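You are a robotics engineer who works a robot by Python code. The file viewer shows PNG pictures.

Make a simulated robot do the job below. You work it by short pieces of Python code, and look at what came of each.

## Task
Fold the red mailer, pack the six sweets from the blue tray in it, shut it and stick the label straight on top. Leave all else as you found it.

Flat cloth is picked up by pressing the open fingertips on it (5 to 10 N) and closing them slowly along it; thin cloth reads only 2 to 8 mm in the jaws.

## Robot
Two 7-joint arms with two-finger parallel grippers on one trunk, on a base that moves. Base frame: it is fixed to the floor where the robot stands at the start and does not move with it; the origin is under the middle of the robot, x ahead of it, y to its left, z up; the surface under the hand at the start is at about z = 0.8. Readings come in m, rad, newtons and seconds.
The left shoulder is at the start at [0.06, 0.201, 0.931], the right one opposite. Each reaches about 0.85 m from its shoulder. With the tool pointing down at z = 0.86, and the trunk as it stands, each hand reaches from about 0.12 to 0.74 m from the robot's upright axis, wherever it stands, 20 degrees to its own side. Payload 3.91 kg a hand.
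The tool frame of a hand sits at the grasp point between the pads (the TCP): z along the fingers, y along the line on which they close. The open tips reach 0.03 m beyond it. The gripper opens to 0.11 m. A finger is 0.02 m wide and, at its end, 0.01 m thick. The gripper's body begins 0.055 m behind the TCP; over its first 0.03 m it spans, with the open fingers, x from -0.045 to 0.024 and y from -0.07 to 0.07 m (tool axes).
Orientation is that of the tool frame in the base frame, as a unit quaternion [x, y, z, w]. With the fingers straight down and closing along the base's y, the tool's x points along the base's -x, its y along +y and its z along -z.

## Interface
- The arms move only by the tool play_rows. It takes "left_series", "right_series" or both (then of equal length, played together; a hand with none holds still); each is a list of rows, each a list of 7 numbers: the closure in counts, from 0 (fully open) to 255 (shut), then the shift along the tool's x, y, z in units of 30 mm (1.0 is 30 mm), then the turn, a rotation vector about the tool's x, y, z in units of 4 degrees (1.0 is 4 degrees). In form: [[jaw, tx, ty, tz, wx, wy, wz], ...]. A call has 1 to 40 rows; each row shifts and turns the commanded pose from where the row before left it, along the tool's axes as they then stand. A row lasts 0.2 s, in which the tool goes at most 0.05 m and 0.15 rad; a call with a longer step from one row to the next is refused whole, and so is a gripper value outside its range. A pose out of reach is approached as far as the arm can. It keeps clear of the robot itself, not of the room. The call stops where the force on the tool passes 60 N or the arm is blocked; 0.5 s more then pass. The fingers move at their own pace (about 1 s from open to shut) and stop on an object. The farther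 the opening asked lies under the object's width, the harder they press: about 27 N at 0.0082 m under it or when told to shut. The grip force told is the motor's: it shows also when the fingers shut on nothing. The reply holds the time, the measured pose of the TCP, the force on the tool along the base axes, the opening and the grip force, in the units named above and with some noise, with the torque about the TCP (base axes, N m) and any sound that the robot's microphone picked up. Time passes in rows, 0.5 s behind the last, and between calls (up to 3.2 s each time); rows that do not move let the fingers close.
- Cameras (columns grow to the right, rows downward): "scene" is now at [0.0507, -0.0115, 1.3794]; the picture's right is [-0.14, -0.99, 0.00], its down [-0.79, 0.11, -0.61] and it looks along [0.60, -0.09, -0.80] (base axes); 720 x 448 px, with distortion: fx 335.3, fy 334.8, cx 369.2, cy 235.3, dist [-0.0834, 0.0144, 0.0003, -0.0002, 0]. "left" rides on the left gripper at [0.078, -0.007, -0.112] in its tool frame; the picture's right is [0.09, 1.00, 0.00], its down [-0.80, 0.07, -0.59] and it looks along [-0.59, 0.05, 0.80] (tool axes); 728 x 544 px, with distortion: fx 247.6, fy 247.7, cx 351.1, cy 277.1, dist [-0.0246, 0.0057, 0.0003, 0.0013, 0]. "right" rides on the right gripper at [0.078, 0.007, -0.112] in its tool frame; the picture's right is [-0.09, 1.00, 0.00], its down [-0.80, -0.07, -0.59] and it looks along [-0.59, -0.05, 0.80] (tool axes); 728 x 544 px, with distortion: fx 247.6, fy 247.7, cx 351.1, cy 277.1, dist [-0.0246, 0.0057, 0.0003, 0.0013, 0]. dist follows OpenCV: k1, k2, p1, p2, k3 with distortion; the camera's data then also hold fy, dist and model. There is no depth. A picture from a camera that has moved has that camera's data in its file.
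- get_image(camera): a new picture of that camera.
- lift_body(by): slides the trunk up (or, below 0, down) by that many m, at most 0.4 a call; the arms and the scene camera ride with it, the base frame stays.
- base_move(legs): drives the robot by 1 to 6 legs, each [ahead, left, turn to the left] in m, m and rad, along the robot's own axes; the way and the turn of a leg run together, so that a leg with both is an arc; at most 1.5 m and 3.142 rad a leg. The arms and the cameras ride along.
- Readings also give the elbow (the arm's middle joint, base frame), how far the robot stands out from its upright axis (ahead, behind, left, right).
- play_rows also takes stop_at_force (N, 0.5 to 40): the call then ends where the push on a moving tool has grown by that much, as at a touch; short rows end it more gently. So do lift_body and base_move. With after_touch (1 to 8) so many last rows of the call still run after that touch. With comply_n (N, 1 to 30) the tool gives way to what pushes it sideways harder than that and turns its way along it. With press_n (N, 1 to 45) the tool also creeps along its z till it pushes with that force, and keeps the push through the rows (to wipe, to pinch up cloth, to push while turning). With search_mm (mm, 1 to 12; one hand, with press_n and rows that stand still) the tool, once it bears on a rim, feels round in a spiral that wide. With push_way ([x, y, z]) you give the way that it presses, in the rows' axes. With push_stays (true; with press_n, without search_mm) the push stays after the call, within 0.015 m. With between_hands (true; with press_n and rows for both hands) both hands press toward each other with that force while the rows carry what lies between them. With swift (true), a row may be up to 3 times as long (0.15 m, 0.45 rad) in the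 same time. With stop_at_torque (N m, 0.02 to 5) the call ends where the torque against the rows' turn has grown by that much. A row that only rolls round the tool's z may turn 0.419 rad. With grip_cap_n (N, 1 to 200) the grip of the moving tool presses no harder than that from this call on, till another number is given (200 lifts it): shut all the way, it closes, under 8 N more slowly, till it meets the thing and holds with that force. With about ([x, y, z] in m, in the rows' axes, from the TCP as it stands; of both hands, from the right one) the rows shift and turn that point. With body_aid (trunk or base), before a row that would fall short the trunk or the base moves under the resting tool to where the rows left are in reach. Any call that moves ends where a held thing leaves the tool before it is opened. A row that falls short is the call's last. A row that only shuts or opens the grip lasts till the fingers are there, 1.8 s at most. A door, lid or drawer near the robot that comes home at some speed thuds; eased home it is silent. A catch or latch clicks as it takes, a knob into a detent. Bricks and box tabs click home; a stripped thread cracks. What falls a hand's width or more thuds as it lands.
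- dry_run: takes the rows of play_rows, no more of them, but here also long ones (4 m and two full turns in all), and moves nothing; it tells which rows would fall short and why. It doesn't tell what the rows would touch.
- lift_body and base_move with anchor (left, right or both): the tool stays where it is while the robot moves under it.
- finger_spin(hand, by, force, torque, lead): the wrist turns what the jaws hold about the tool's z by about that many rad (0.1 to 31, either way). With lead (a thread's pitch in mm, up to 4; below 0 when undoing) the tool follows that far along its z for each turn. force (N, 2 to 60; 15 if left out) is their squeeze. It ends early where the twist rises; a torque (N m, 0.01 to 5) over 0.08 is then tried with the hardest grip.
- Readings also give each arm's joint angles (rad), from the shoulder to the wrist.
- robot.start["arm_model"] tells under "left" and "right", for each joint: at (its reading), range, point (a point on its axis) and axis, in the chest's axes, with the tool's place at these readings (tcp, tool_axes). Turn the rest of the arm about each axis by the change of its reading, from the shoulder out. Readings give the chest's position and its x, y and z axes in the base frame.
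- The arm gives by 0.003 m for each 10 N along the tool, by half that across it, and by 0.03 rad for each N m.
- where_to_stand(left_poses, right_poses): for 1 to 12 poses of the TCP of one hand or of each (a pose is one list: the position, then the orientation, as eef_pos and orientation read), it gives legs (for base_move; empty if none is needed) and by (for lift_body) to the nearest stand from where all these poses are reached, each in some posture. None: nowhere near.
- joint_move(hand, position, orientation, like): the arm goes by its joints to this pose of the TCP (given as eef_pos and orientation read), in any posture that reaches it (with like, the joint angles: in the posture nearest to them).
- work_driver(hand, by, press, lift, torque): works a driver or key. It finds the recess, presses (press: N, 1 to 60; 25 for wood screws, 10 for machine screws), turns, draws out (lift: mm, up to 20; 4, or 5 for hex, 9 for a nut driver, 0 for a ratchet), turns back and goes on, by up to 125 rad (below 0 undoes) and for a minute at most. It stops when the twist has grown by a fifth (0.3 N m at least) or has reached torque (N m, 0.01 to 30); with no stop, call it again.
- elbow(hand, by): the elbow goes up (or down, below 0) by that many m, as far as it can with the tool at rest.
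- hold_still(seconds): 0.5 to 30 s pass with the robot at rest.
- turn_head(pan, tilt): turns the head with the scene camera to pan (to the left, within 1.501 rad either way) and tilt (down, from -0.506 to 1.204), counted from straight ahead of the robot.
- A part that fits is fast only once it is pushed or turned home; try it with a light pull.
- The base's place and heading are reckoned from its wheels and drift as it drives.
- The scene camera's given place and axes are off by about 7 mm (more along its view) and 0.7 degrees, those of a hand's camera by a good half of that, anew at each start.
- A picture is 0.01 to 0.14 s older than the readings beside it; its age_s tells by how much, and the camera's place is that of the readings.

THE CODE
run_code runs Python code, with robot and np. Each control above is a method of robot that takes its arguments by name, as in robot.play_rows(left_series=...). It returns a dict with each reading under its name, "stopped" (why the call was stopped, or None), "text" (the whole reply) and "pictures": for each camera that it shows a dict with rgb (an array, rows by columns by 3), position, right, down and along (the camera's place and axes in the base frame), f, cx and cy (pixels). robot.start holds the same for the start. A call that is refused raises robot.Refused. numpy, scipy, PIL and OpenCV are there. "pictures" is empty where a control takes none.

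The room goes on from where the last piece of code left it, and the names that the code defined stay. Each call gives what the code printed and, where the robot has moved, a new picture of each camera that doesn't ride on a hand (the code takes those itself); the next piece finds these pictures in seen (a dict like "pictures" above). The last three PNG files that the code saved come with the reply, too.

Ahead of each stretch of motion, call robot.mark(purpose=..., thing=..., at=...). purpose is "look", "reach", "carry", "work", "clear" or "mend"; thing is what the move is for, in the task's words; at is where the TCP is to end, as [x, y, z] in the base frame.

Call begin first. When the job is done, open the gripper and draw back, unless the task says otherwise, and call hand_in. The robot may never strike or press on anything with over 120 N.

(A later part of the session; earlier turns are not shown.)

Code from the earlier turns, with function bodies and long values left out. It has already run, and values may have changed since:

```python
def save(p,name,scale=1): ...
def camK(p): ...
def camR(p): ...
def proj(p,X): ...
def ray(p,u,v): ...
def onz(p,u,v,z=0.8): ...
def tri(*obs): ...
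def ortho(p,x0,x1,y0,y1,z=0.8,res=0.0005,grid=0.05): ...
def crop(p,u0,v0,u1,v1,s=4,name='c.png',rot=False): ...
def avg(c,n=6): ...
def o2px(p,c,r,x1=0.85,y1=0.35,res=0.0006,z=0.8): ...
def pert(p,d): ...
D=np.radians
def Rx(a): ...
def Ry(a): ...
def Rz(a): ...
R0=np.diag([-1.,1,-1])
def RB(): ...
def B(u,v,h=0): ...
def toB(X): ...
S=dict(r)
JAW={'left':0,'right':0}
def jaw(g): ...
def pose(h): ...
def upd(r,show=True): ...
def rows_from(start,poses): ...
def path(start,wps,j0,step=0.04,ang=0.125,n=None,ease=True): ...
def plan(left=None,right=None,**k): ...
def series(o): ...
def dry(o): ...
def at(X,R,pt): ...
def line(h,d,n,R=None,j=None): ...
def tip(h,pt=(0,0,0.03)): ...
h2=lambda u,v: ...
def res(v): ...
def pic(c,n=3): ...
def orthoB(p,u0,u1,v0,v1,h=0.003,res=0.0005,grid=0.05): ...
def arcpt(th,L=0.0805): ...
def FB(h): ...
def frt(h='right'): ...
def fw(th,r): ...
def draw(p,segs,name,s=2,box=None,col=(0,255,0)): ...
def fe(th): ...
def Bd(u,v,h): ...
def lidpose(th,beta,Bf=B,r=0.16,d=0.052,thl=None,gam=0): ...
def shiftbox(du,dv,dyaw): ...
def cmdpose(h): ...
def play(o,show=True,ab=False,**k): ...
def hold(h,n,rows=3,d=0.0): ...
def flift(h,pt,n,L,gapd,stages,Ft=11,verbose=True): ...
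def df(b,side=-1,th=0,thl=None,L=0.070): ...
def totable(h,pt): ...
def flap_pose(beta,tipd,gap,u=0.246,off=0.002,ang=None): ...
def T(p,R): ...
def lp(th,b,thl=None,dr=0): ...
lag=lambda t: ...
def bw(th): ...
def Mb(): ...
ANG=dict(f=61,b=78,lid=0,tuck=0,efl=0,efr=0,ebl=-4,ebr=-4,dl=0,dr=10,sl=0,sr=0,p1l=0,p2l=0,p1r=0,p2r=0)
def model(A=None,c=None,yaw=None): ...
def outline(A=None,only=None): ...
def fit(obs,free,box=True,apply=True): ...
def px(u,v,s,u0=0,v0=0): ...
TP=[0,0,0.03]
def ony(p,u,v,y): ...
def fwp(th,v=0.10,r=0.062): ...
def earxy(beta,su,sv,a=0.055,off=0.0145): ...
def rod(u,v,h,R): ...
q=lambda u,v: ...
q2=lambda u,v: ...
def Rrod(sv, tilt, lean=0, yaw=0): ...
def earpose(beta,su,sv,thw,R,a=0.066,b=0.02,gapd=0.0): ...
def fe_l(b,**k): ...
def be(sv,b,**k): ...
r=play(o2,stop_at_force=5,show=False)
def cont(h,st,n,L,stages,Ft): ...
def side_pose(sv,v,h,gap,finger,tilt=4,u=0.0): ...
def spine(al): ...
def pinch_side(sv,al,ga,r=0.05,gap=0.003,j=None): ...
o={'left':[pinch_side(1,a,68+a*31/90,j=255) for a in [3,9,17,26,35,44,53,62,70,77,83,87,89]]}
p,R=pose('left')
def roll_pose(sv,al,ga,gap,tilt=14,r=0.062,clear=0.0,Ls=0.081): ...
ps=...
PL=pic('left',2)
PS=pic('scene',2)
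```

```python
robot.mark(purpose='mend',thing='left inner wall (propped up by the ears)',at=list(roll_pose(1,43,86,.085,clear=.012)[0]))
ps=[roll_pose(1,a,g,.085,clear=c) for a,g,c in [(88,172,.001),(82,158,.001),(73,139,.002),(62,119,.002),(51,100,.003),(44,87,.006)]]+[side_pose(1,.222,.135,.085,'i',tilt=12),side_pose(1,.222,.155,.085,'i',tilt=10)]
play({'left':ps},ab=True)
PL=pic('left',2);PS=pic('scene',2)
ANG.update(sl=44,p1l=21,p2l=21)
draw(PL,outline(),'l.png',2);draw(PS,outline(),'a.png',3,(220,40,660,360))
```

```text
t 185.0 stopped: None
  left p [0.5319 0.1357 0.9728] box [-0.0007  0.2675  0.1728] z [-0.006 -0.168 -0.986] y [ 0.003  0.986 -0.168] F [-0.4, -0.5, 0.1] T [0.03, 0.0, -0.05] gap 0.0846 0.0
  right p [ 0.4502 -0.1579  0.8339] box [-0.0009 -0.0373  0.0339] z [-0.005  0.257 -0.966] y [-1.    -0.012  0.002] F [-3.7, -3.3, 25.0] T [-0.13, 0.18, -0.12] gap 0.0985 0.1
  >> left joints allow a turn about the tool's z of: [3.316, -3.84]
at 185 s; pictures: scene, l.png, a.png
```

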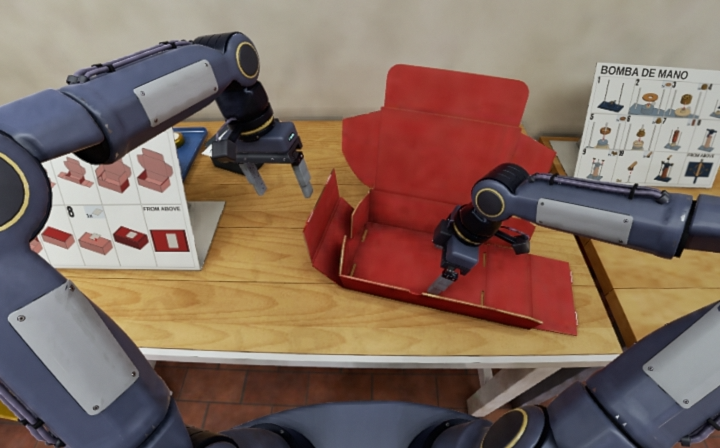

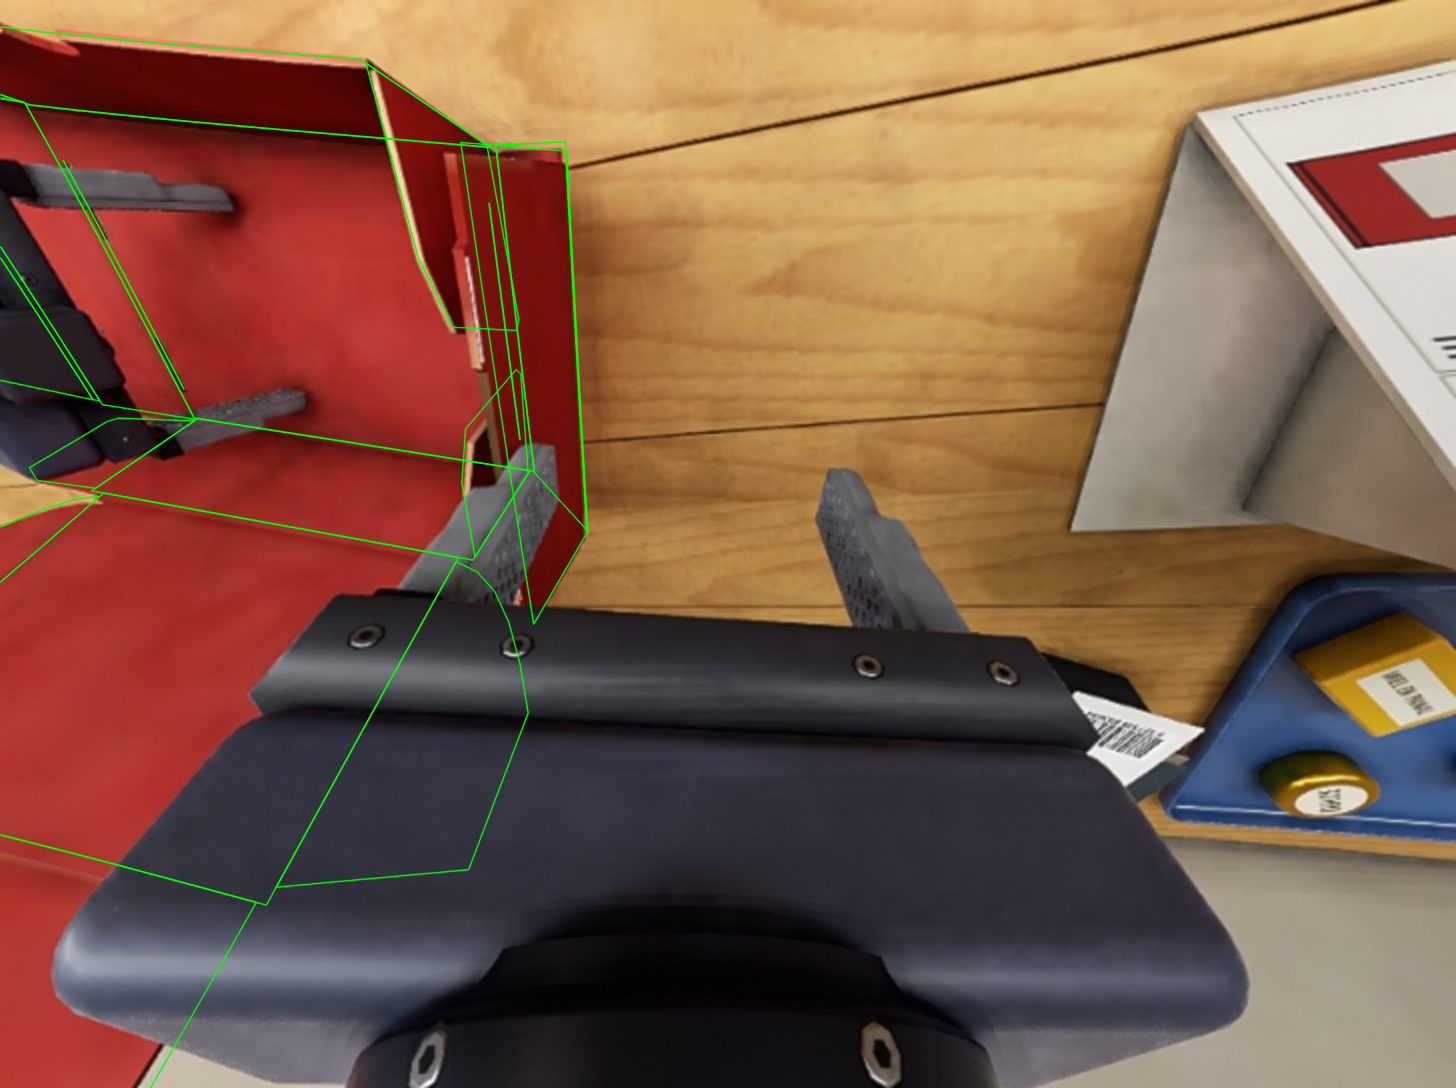

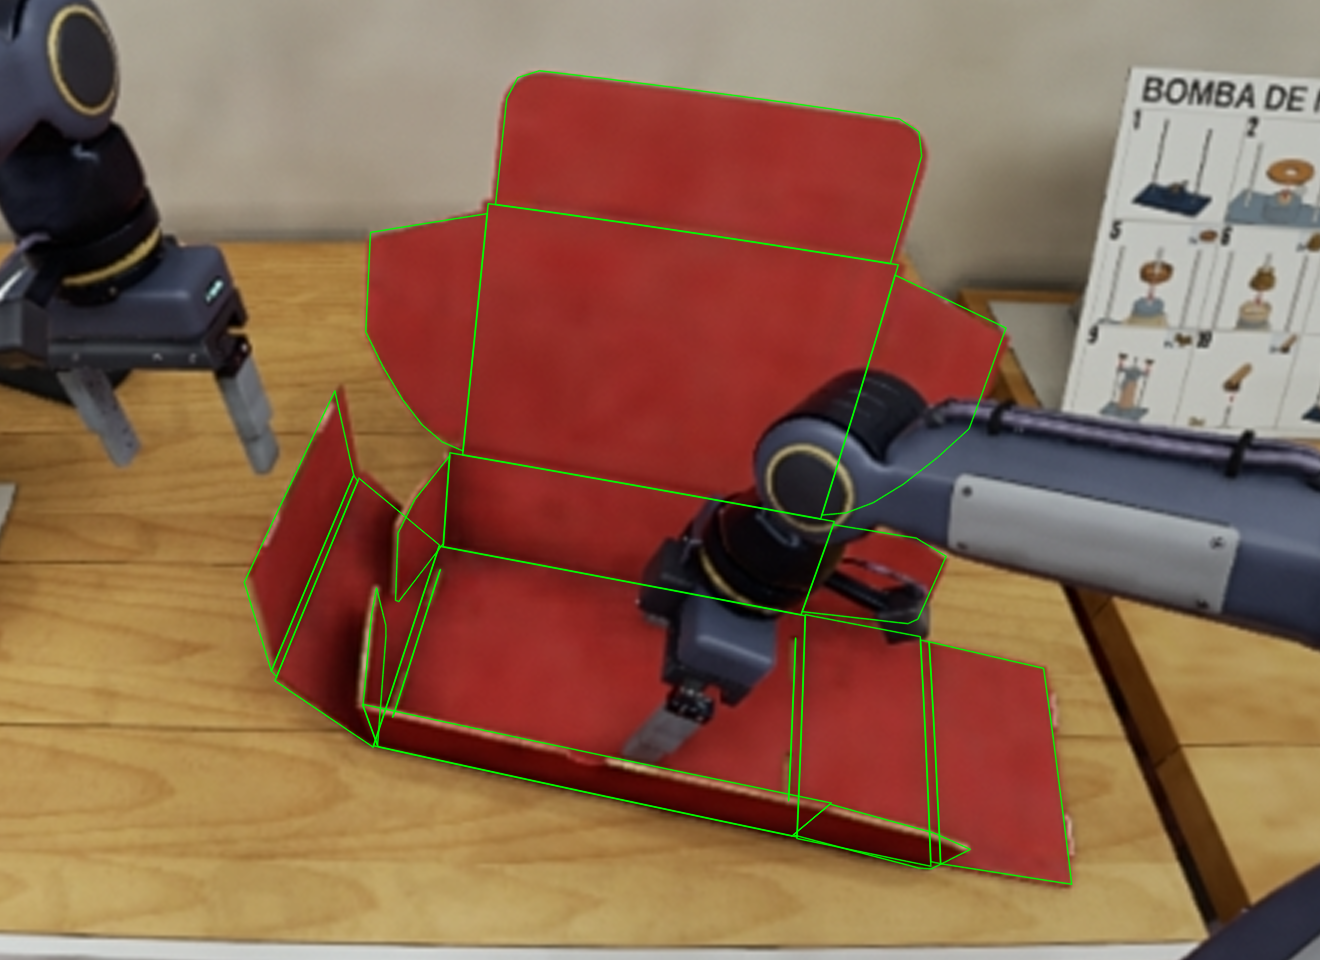

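```python
def fe(sv,b,**k): return earpose(b,-1,sv,76,Rrod(sv,30,np.interp(b,[30,100],[8,0])),**k)
p,R=pose('right')
wr=[(p+[0,-0.005,0.016],R,JAW['right']),rod(-0.005,-0.13,0.028,Rrod(-1,22))[:2]+(170,),rod(-0.04,-0.232,0.028,Rrod(-1,29,3)),rod(-0.1,-0.238,0.024,Rrod(-1,30,8)),rod(-0.12,-0.22,0.022,Rrod(-1,30,8)),fe(-1,-12,gapd=0.004)]
RLd=RB()@R0; GH=0.095
pl=at(B(0,0.04,0.010),RLd,TP)
wl=[(B(0,0.22,0.19),RB()@Rx(-6)@R0,jaw(.09)),(B(0,0.12,0.18),RLd,jaw(GH)),(B(0,0.05,0.125),RLd,jaw(GH)),(pl,RLd,jaw(GH))]
o=plan(left=wl,right=wr,step=0.028); print(len(o['left'])); dry(o)
robot.mark(purpose='reach',thing='mailer base (left hand) and front right ear (right hand)',at=list(wr[-1][0]))
play(o,ab=True)
robot.mark(purpose='work',thing='hold the mailer base down',at=list(pl-[0,0,0.006]))
hold('left',24,5,max(0,tip('left')[2]-0.005))
PL=pic('left',2);PR=pic('right',2); print(tip('right'))
draw(PL,outline(),'l.png',2);draw(PR,outline(),'r.png',2)
```

```text
15
every row is in reach
t 189.3 stopped: None
  left p [ 0.4712 -0.084   0.8395] box [-0.0004  0.0396  0.0395] z [-0.009 -0.005 -1.   ] y [ 0.     1.    -0.005] F [1.0, -0.1, -0.3] T [-0.02, 0.02, -0.04] gap 0.0948 0.1
  right p [ 0.2849 -0.2909  0.8393] box [-0.1246 -0.2096  0.0393] z [ 0.118  0.501 -0.857] y [-0.991 -0.001 -0.137] F [-0.6, -0.8, 0.0] T [0.01, -0.02, -0.01] gap 0.0025 0.0
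  >> left joints allow a turn about the tool's z of: [4.014, -3.316]
  >> right joints allow a turn about the tool's z of: [4.189, -2.443]
hold left [-0.0012  0.0378  0.0032] [-2.8  3.  26.6]
[-0.12168235 -0.1941653   0.01327282]
at 191 s; pictures: scene, l.png, r.png
```

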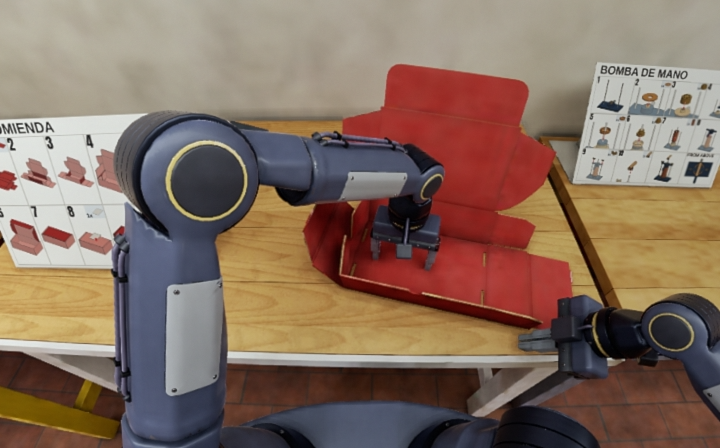

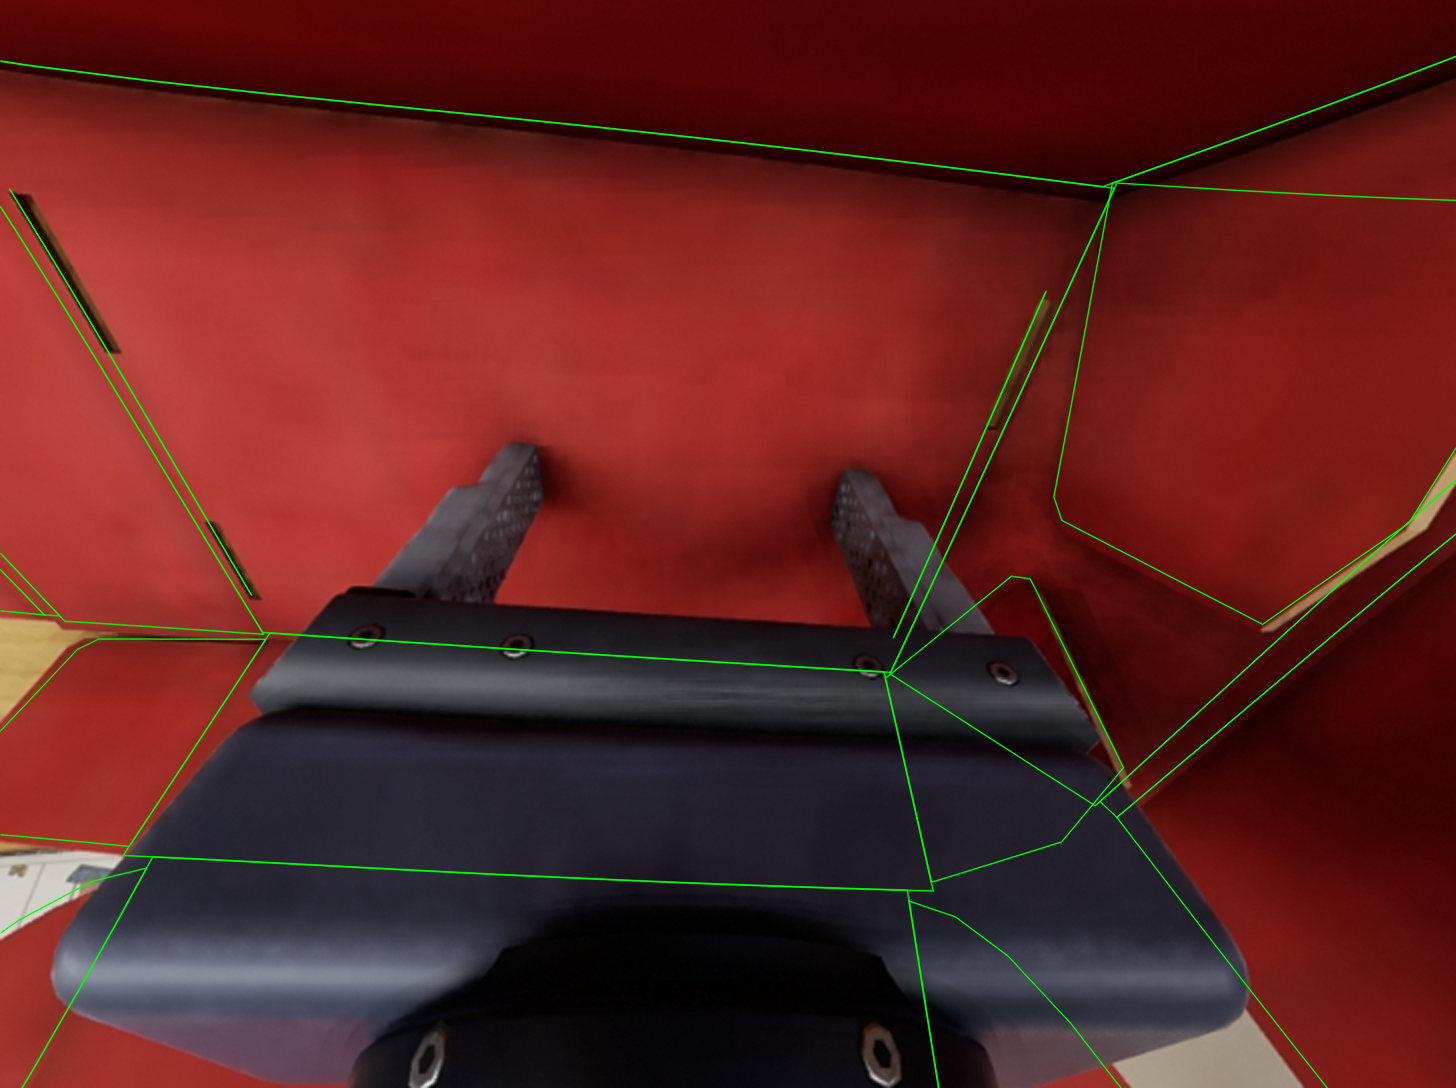

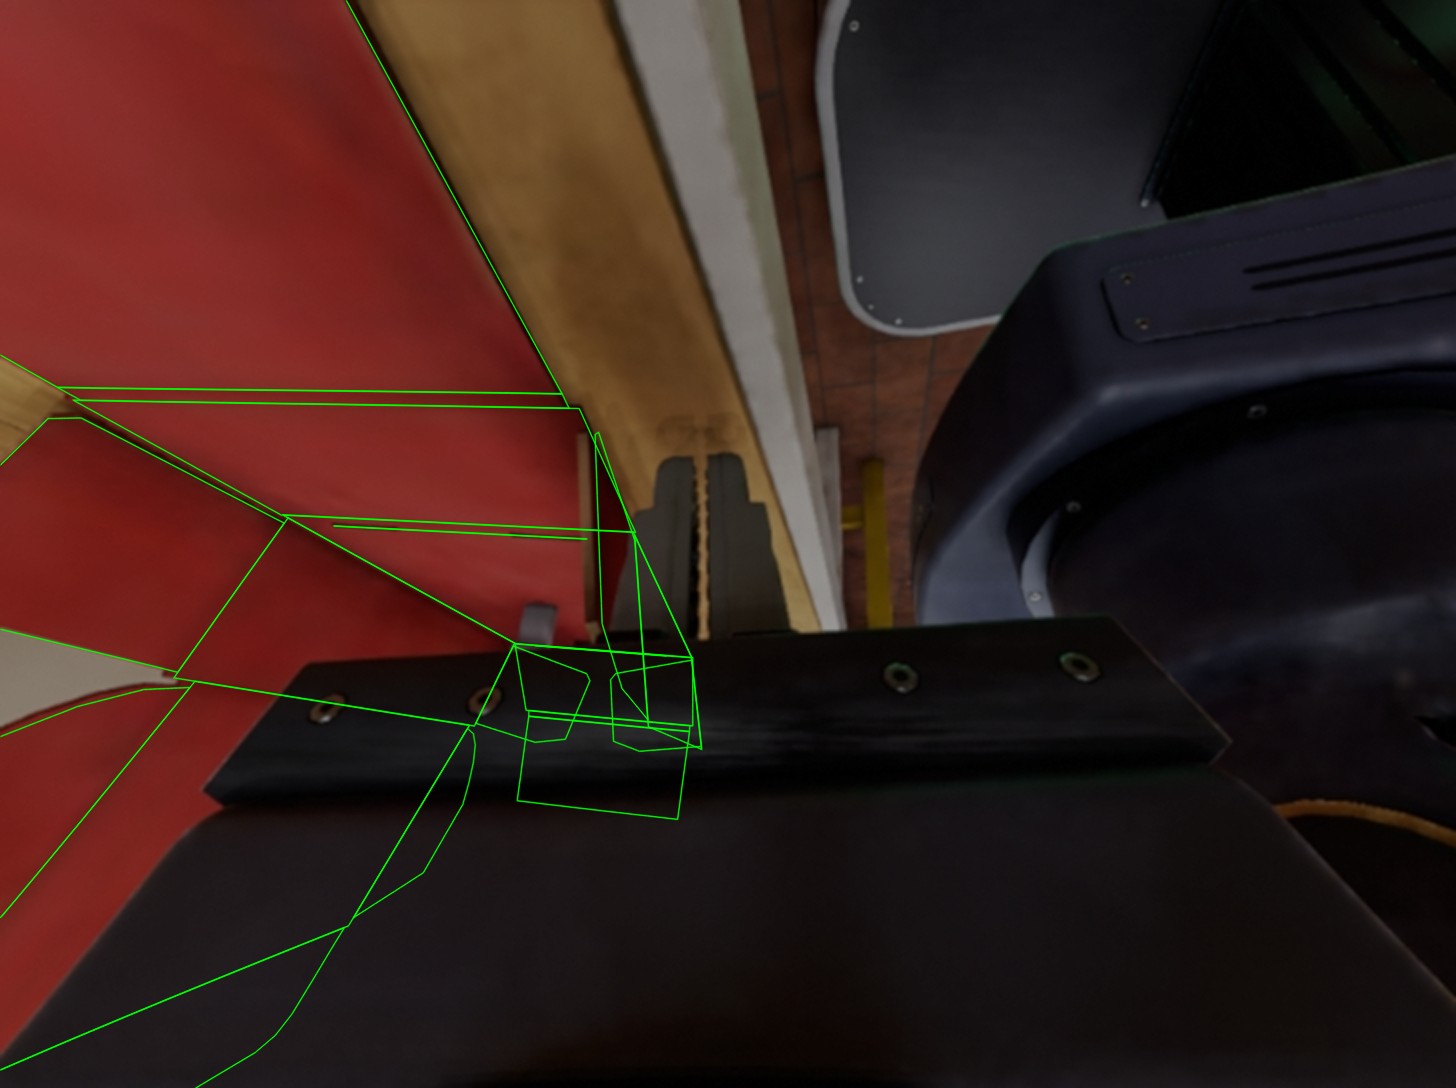

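```python
shiftbox(0.001,0.0005,0)
oa={'right':[fe(-1,b) for b in [-7,0,8,17,26,35,44]]}; ob={'right':[fe(-1,b) for b in [54,67,81,95,109,121,132,140,145,147]]+[fe(-1,147)]*7}
Rb0=Rrod(-1,33,-8)
ps=[fe(-1,b,gapd=g) for b,g in [(142,0),(130,.001),(114,.002),(97,.003),(82,.005)]]
w=[rod(-0.022,-0.178,0.03,Rrod(-1,31)),rod(0.05,-0.228,0.026,Rrod(-1,33,-4)),rod(0.108,-0.234,0.023,Rb0),rod(0.125,-0.218,0.022,Rb0),be(-1,-15,gapd=0.003,b=0.023)]
ps+=path(ps[-1][:2],w,250,step=0.026)[1:]
oc={'right':ps}
dry({'right':oa['right'][::2]+ob['right'][:10]+ps})
robot.mark(purpose='work',thing='fold in the front right ear of the mailer',at=list(fe(-1,147)[0]))
r=play(oa,stop_at_force=5,show=False); print(tip('right'),FB('right'),FB('left'))
if not r['stopped']:
    play(ob,show=False); print(tip('right'),FB('right'),FB('left'))
    PRa=pic('right',1)
    robot.mark(purpose='reach',thing='back right ear of the mailer',at=list(ps[-1][0]))
    play(oc,show=False); print(tip('right'),FB('right'))
ANG.update(efr=80)
PR=pic('right',2);PS=pic('scene',2)
draw(PR,outline(),'r.png',2);draw(PS,outline(),'a.png',3,(220,40,660,360))
```

```text
{'c': array([ 0.46211741, -0.12201002,  0.8       ]), 'yaw': np.float64(-15.50646781949382)}
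Traceback (most recent call last):
  File "code62", line 6, in <module>
    w=[rod(-0.022,-0.178,0.03,Rrod(-1,31)),rod(0.05,-0.228,0.026,Rrod(-1,33,-4)),rod(0.108,-0.234,0.023,Rb0),rod(0.125,-0.218,0.022,Rb0),be(-1,-15,gapd=0.003,b=0.023)]
                                                                                                                                         ~~^^^^^^^^^^^^^^^^^^^^^^^^^^^
TypeError: be() got multiple values for argument 'b'
at 191 s; pictures: none, as the robot has not moved
```

```python
w=[rod(-0.022,-0.178,0.03,Rrod(-1,31)),rod(0.05,-0.228,0.026,Rrod(-1,33,-4)),rod(0.108,-0.234,0.023,Rb0),rod(0.125,-0.218,0.022,Rb0),rod(0.12,-0.194,0.015,Rb0)]
ps+=path(ps[-1][:2],w,250,step=0.026)[1:]
oc={'right':ps}
d=dry({'right':oa['right'][::2]+ob['right'][:10]+ps})
assert d['text'].startswith('every')
robot.mark(purpose='work',thing='fold in the front right ear of the mailer',at=list(fe(-1,147)[0]))
r=play(oa,stop_at_force=5,show=False); print(tip('right'),FB('right'),FB('left'))
if not r['stopped']:
    play(ob,show=False); print(tip('right'),FB('right'),FB('left'))
    PRa=pic('right',1)
    robot.mark(purpose='reach',thing='back right ear of the mailer',at=list(ps[-1][0]))
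    play(oc,show=False); print(tip('right'),FB('right'))
ANG.update(efr=80)
PR=pic('right',2);PS=pic('scene',2)
draw(PR,outline(),'r.png',2);draw(PS,outline(),'a.png',3,(220,40,660,360))
```

```text
every row is in reach
[-0.0560963  -0.18769698  0.02959359] [-1.14016445 -0.00500178 -0.5       ] [-2.80944617  2.64518662 24.2       ]
[-0.04453474 -0.08299371  0.03371507] [-0.30023418 -1.5361834   0.5       ] [-3.24277866  3.45895744 25.        ]
[ 0.12061125 -0.19319474  0.01331907] [ 0.05904648  0.53526957 -0.4       ]
at 201 s; pictures: scene, r.png, a.png
```

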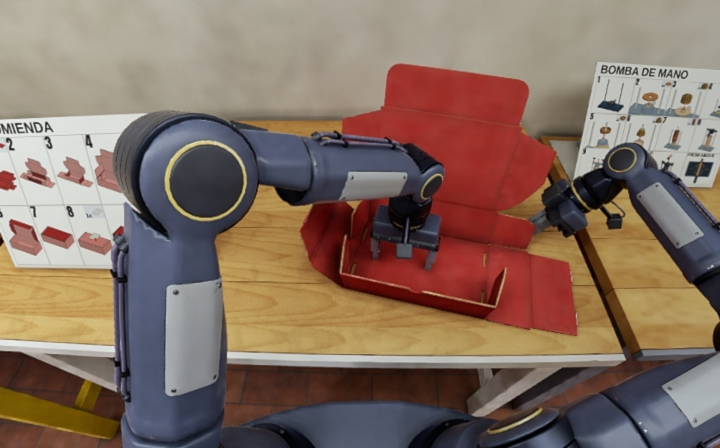

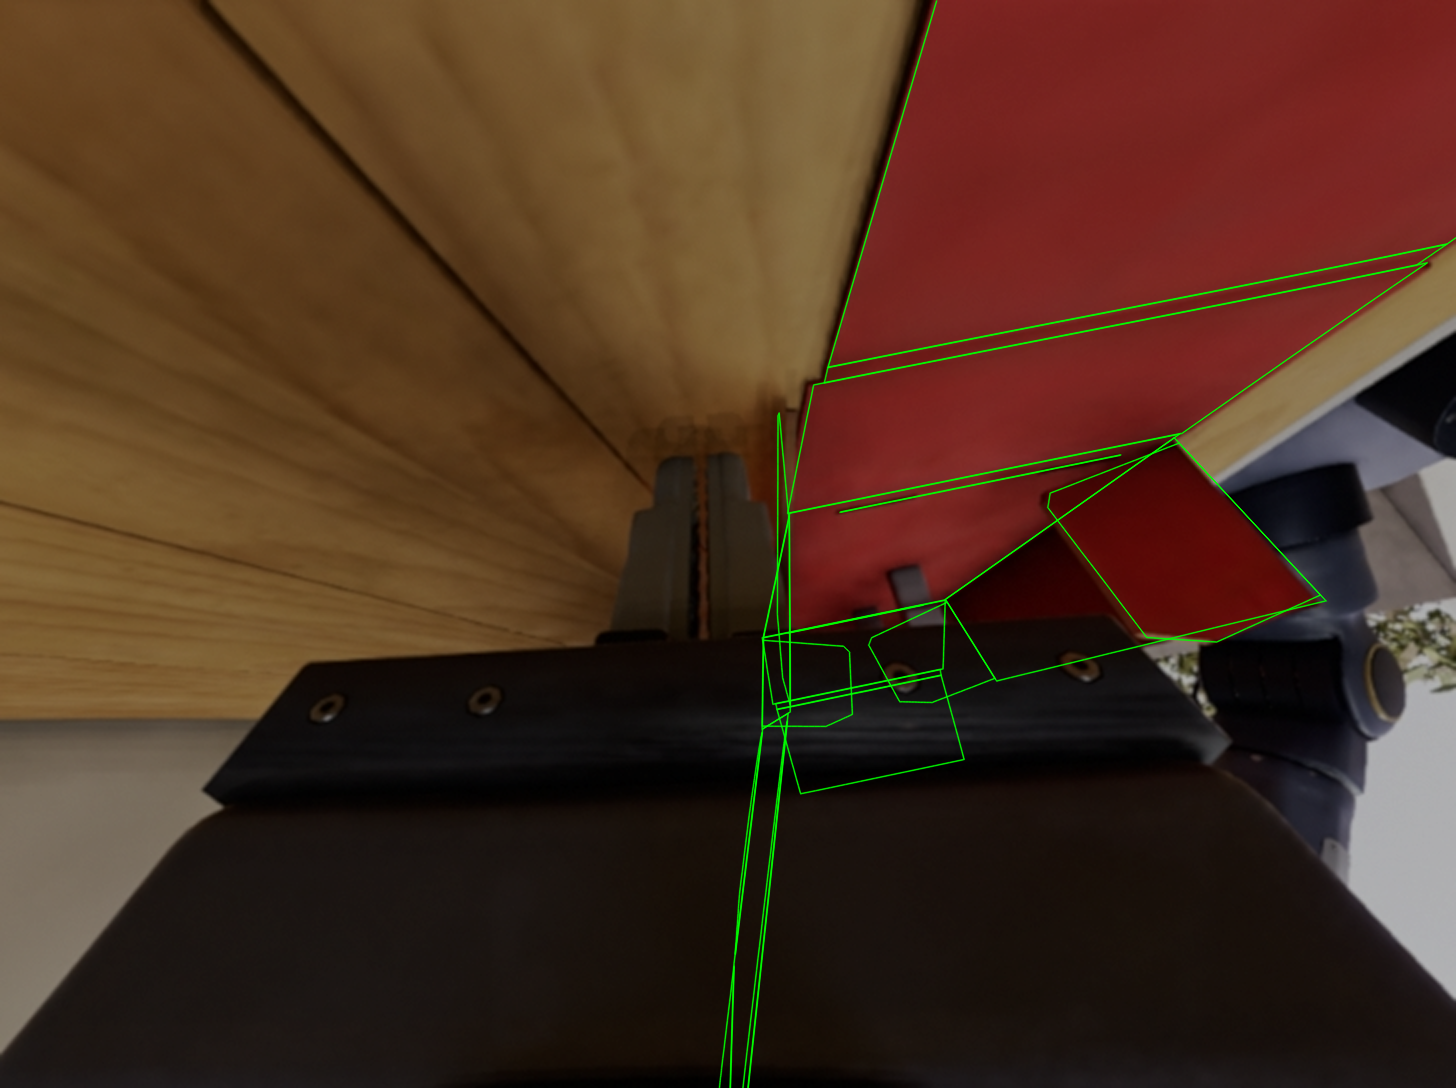

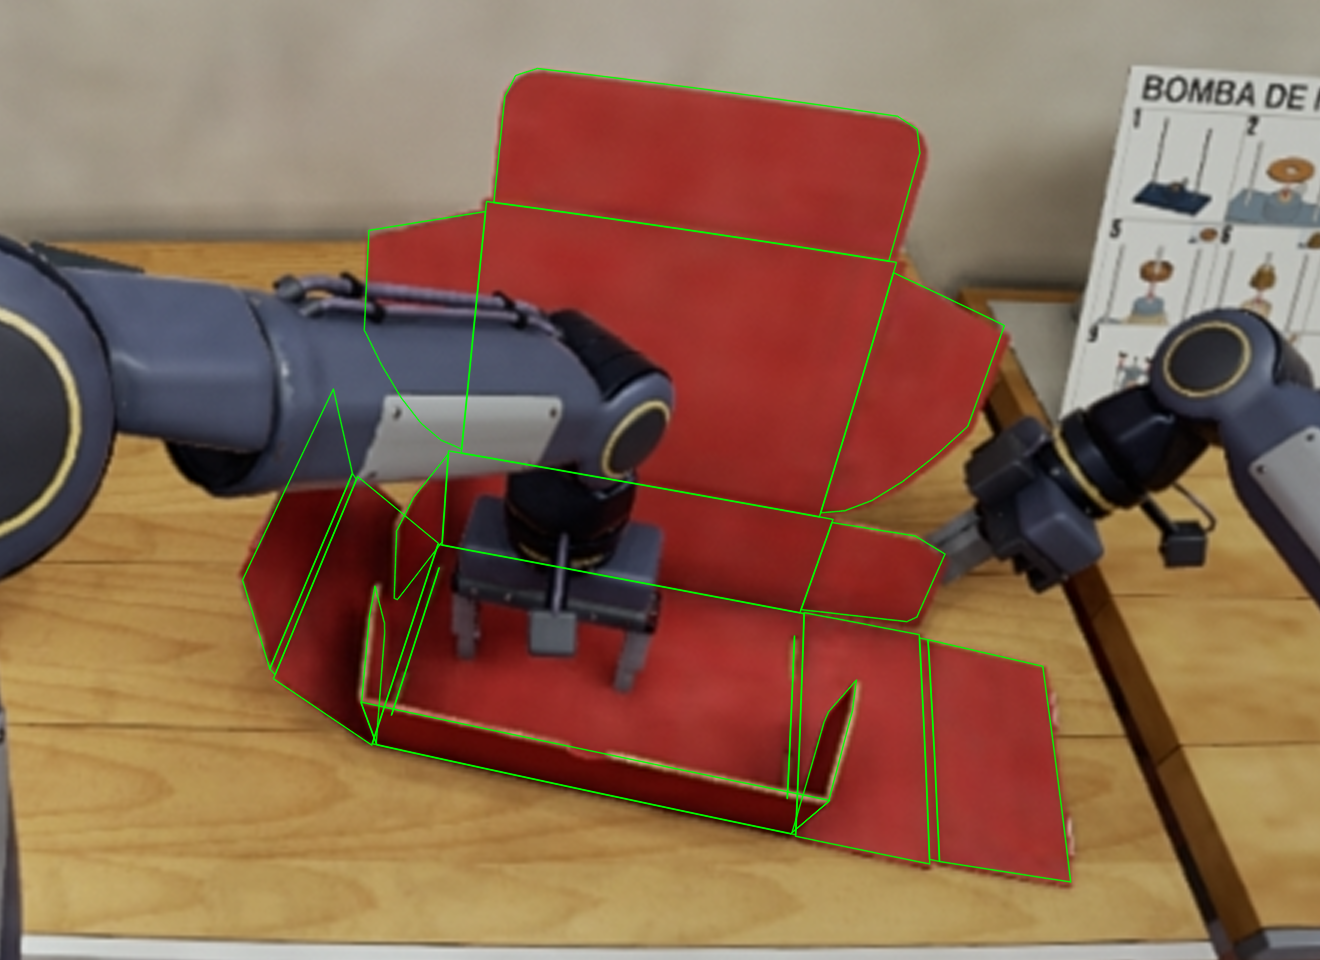

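```python
oa={'right':[be(-1,b) for b in [-8,0,8,17,26,35,44]]}; ob={'right':[be(-1,b) for b in [54,67,81,95,109,121,132,140,145,147]]+[be(-1,147)]*7}
RRv=Rrod(-1,0); GE=0.088
ps=[be(-1,b,gapd=g) for b,g in [(142,0),(130,.001),(114,.002),(97,.003),(82,.005)]]
w=[rod(0.018,-0.172,0.06,Rrod(-1,26)),rod(0.006,-0.166,0.104,Rrod(-1,12))[:2]+(170,),rod(0.001,-0.141,0.106,RRv)[:2]+(jaw(GE),),rod(0.001,-0.141,0.097,RRv)[:2]+(jaw(GE),)]
ps+=path(ps[-1][:2],w,250,step=0.018,ang=0.09)[1:]
oc={'right':ps}
d=dry({'right':oa['right'][::2]+ob['right'][:10]+ps}); assert d['text'].startswith('every')
robot.mark(purpose='work',thing='fold in the back right ear of the mailer',at=list(be(-1,147)[0]))
r=play(oa,stop_at_force=5,show=False); print(tip('right'),FB('right'),FB('left'))
if not r['stopped']:
    play(ob,show=False); print(tip('right'),FB('right'),FB('left'))
    robot.mark(purpose='reach',thing='tops of both right ears',at=list(ps[-1][0]))
    play(oc,show=False); print(tip('right'),FB('right'),S['right_finger_gap'])
ANG.update(ebr=80)
PR=pic('right',2);PS=pic('scene',2)
draw(PR,outline(),'r.png',2);draw(PS,outline(),'a.png',3,(220,40,660,360))
```

```text
every row is in reach
[ 0.05662783 -0.18857834  0.03240867] [ 1.36519627  0.69010081 -0.3       ] [-4.43141076  2.50651125 23.7       ]
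[ 0.04890455 -0.0808289   0.03359005] [-1.18305505 -0.22445656  0.4       ] [-3.53743579  2.65076367 23.7       ]
[-0.00025019 -0.14218457  0.09770006] [ 0.61547372 -0.34812656  0.        ] 0.0885
at 211 s; pictures: scene, r.png, a.png
```

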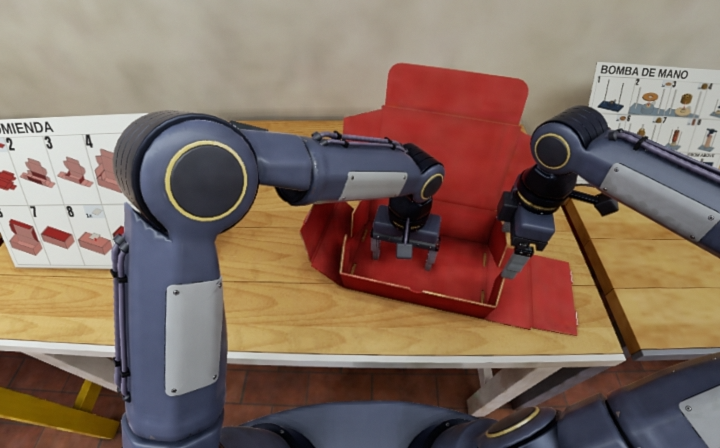

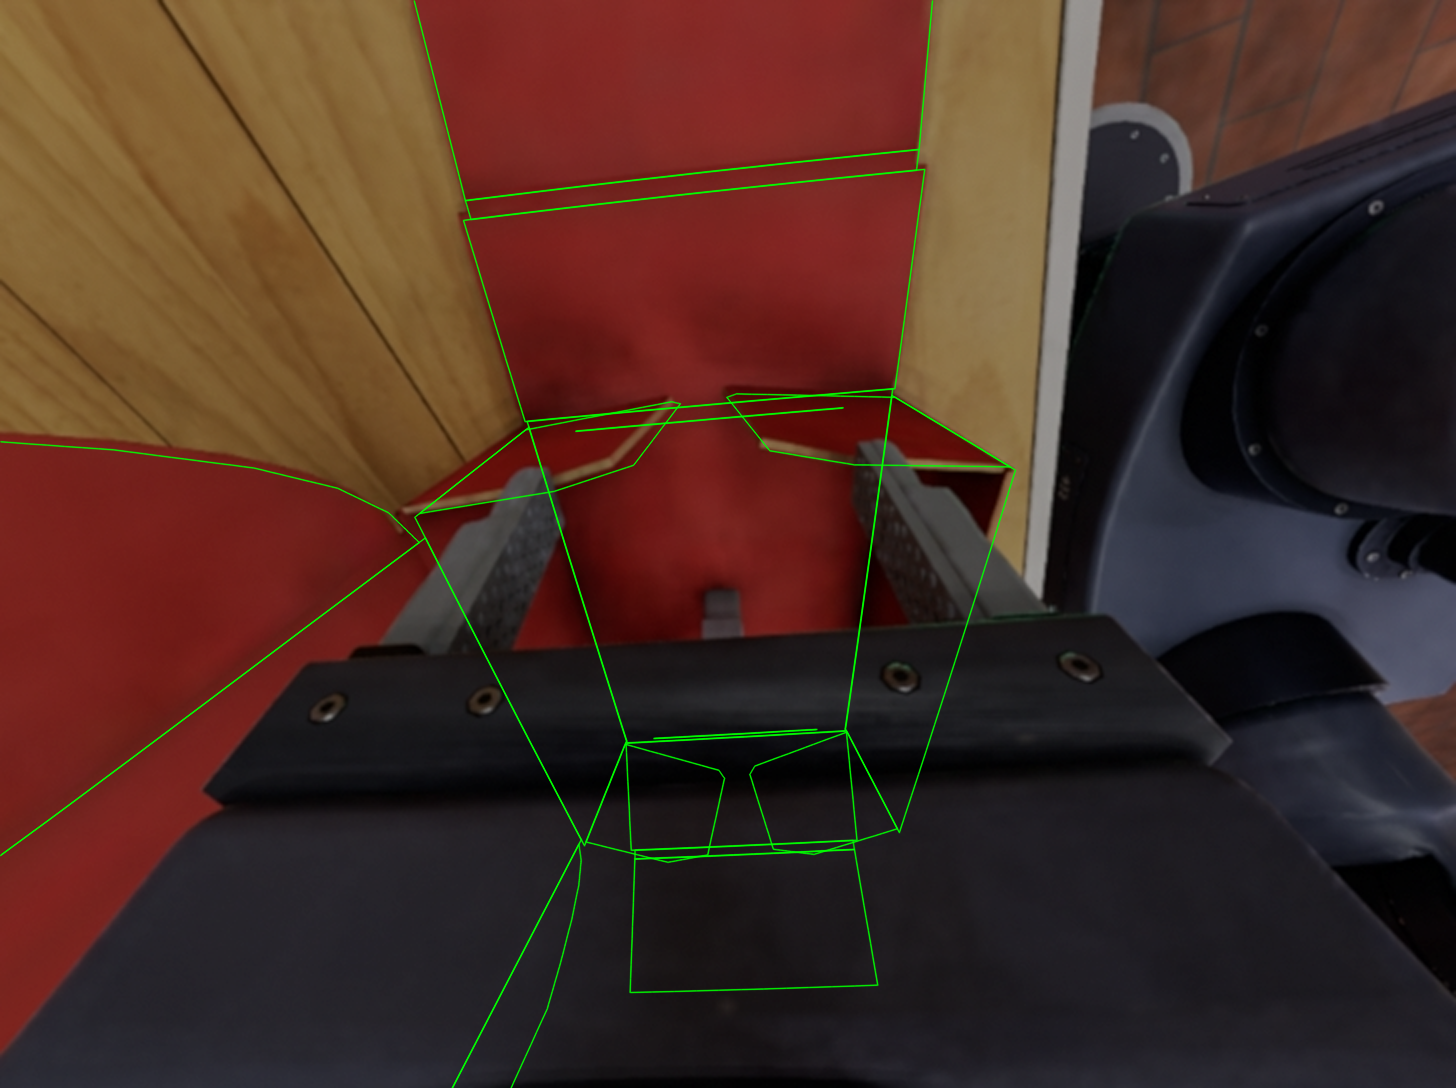

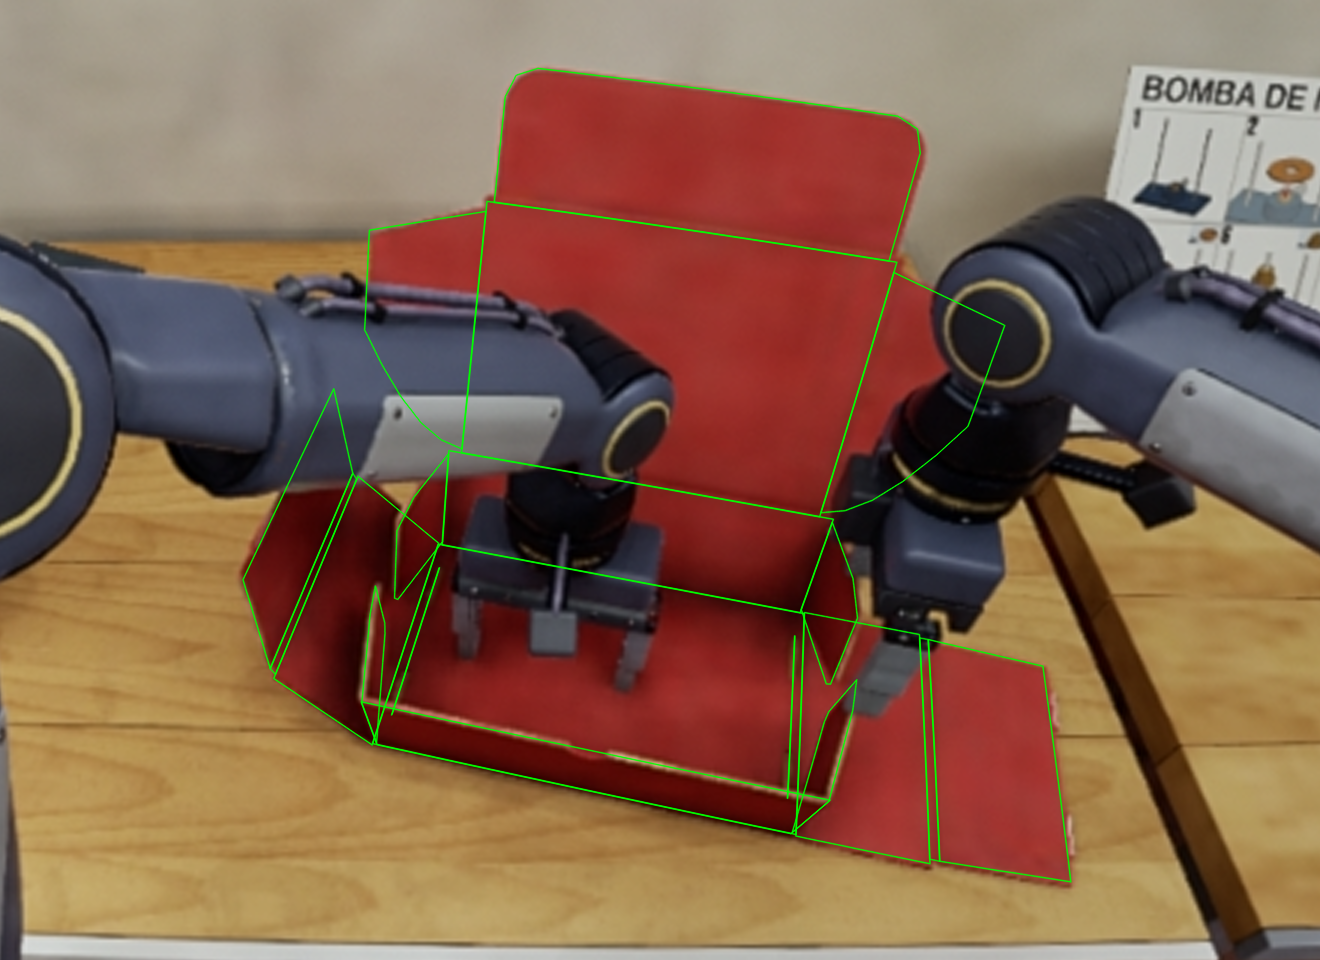

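```python
robot.mark(purpose='work',thing='hold the front and back walls upright by the right ears',at=list(rod(0,-0.141,0.076,RRv)[0]))
def ep(u,h,g): return rod(u,-0.1415,h,RRv)[:2]+(jaw(g),)
ps=[ep(.003,.093,.088),ep(.004,.0895,.088),ep(.004,.0875,.082),ep(.0035,.086,.076),ep(.003,.0845,.07),ep(.0025,.083,.064),ep(.002,.081,.058),ep(.001,.079,.052),ep(.0005,.077,.047),ep(0,.0755,.047),ep(0,.0745,.047),ep(0,.0745,.047)]
play({'right':ps}); print(tip('right'))
PR=pic('right',2);PS=pic('scene',2)
ANG.update(f=90,b=90)
draw(PR,outline(),'r.png',2);draw(PS,outline(),'a.png',3,(220,40,660,360))
```

```text
t 213.3 stopped: None
  left p [ 0.4702 -0.0857  0.8332] box [-0.0019  0.0371  0.0332] z [-0.002  0.002 -1.   ] y [0.    1.    0.002] F [-2.7, 2.7, 24.6] T [0.25, -0.04, 0.01] gap 0.0947 0.1
  right p [ 0.4259 -0.2586  0.9095] box [ 0.0016 -0.1413  0.1095] z [ 0.01 -0.   -1.  ] y [-1.     0.003 -0.01 ] F [2.2, -2.8, 16.3] T [-0.1, -0.01, 0.03] gap 0.0449 0.0
  >> right joints allow a turn about the tool's z of: [4.014, -2.618]
[ 0.00191781 -0.14130321  0.0795015 ]
at 213 s; pictures: scene, r.png, a.png
```

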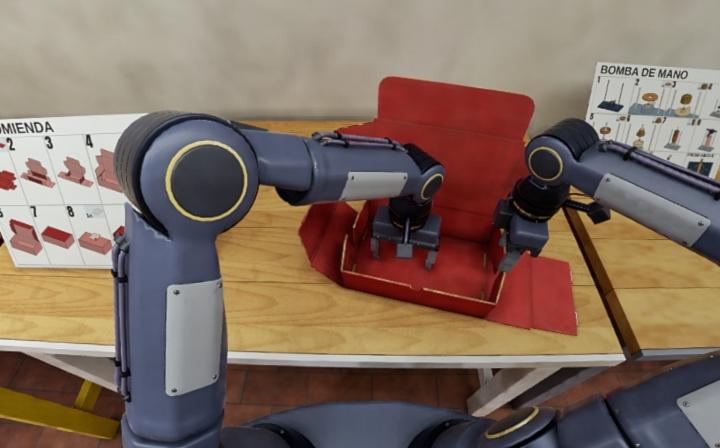

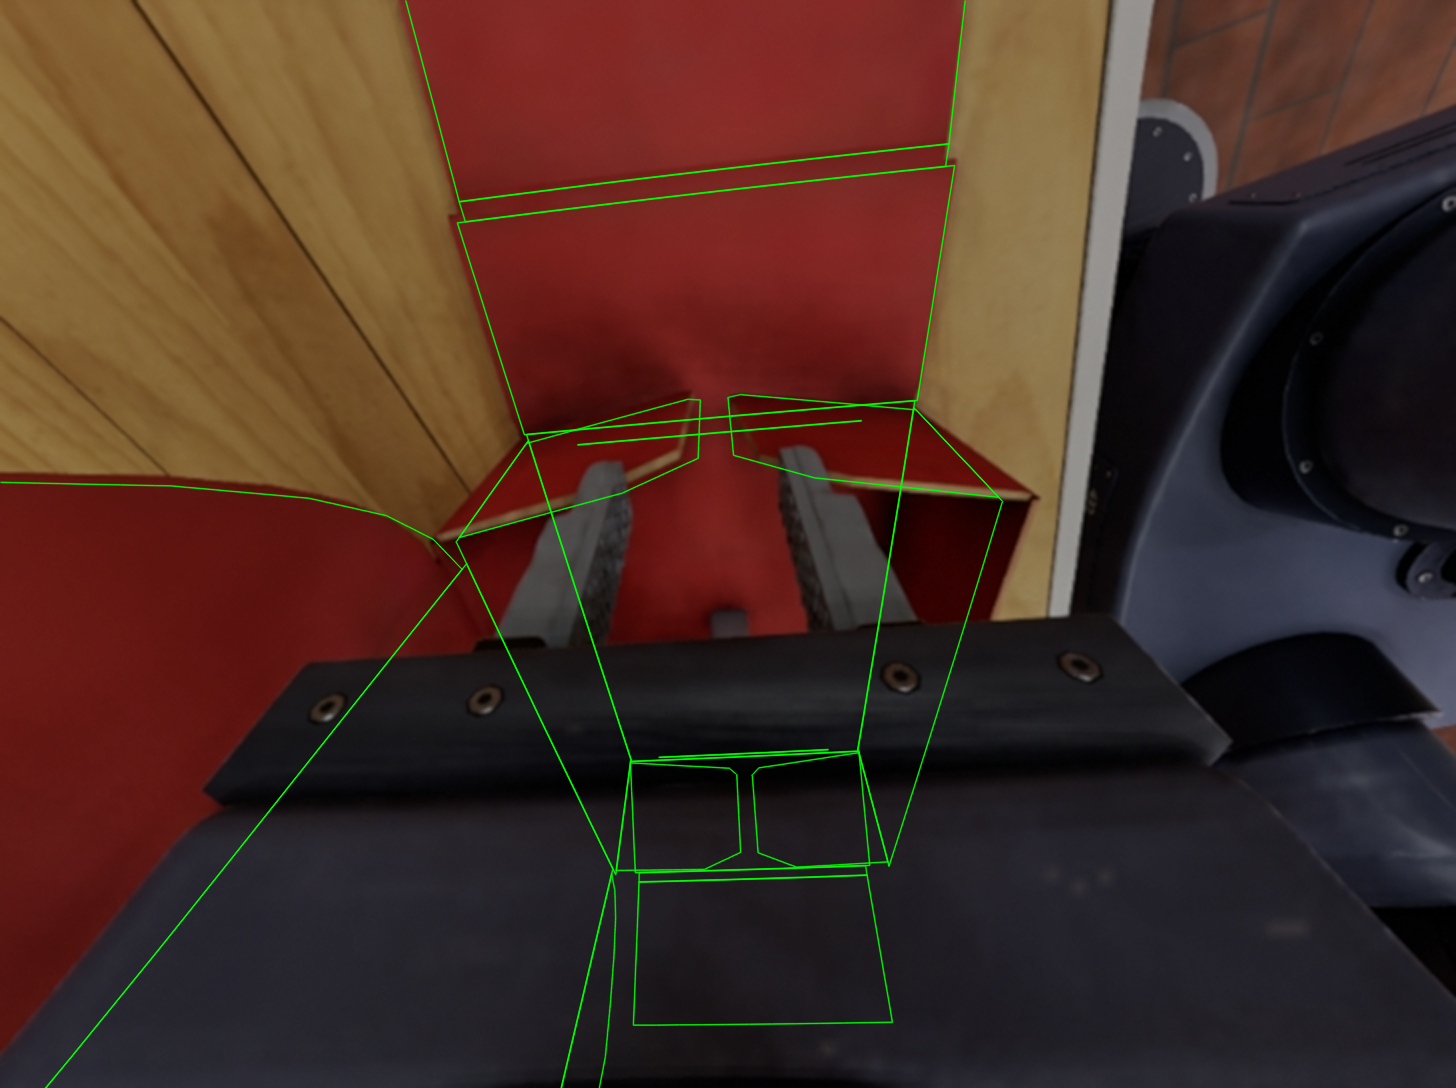

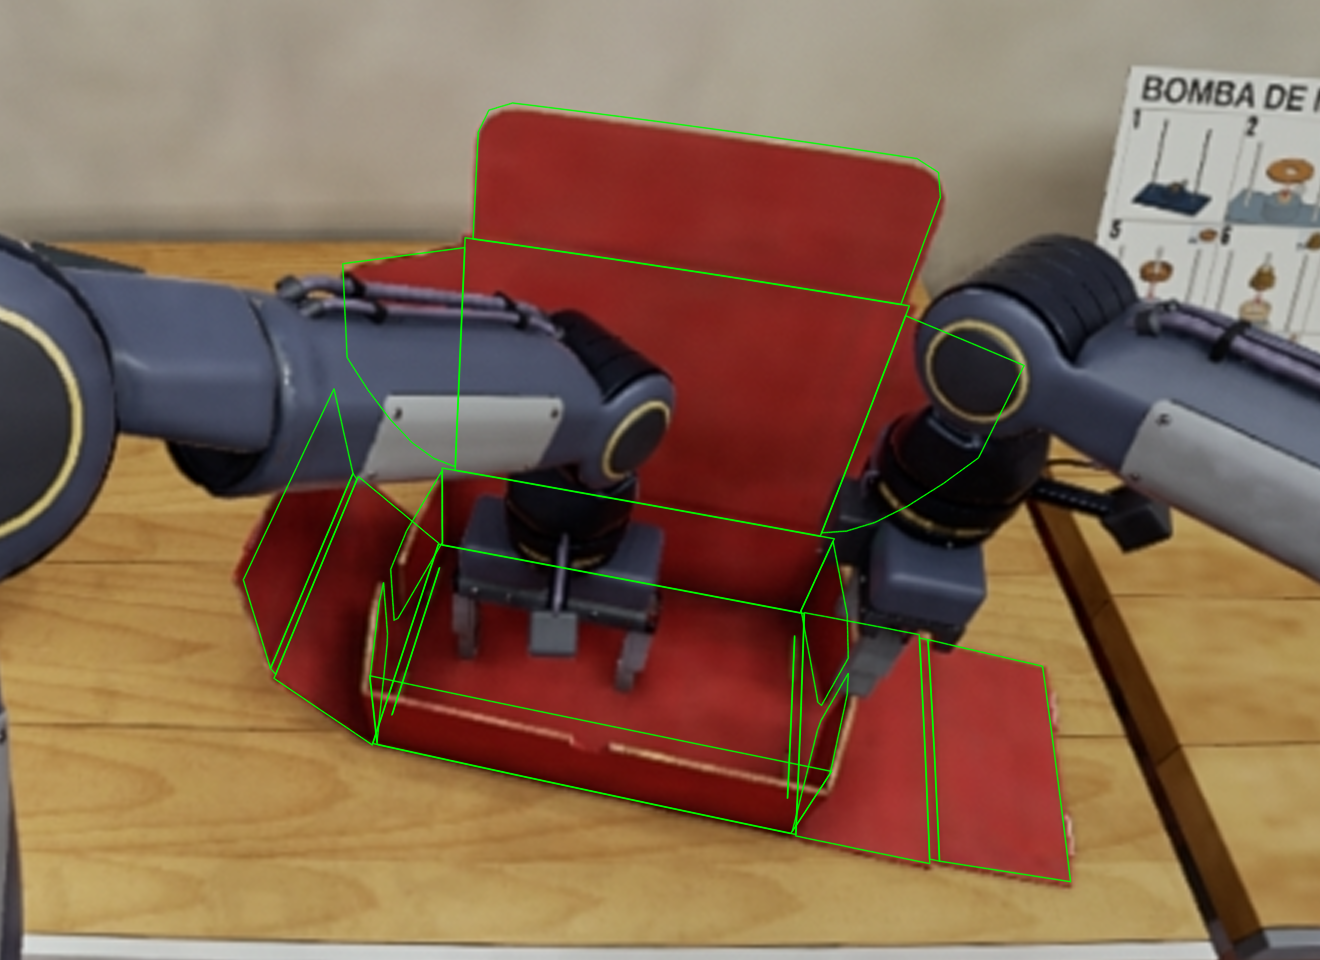

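```python
print(ANG)
ps=pic('scene',3); pl=pic('left',3); pr=pic('right',3)
```

```text
{'f': 90, 'b': 90, 'lid': np.float64(-6.346783505890245), 'tuck': 0, 'efl': 79, 'efr': 80, 'ebl': 80, 'ebr': 80, 'dl': 0, 'dr': np.float64(-5.452988584259677), 'sl': 44, 'sr': 0, 'p1l': 21, 'p2l': 21, 'p1r': 0, 'p2r': 0}
at 213 s; pictures: none, as the robot has not moved
```

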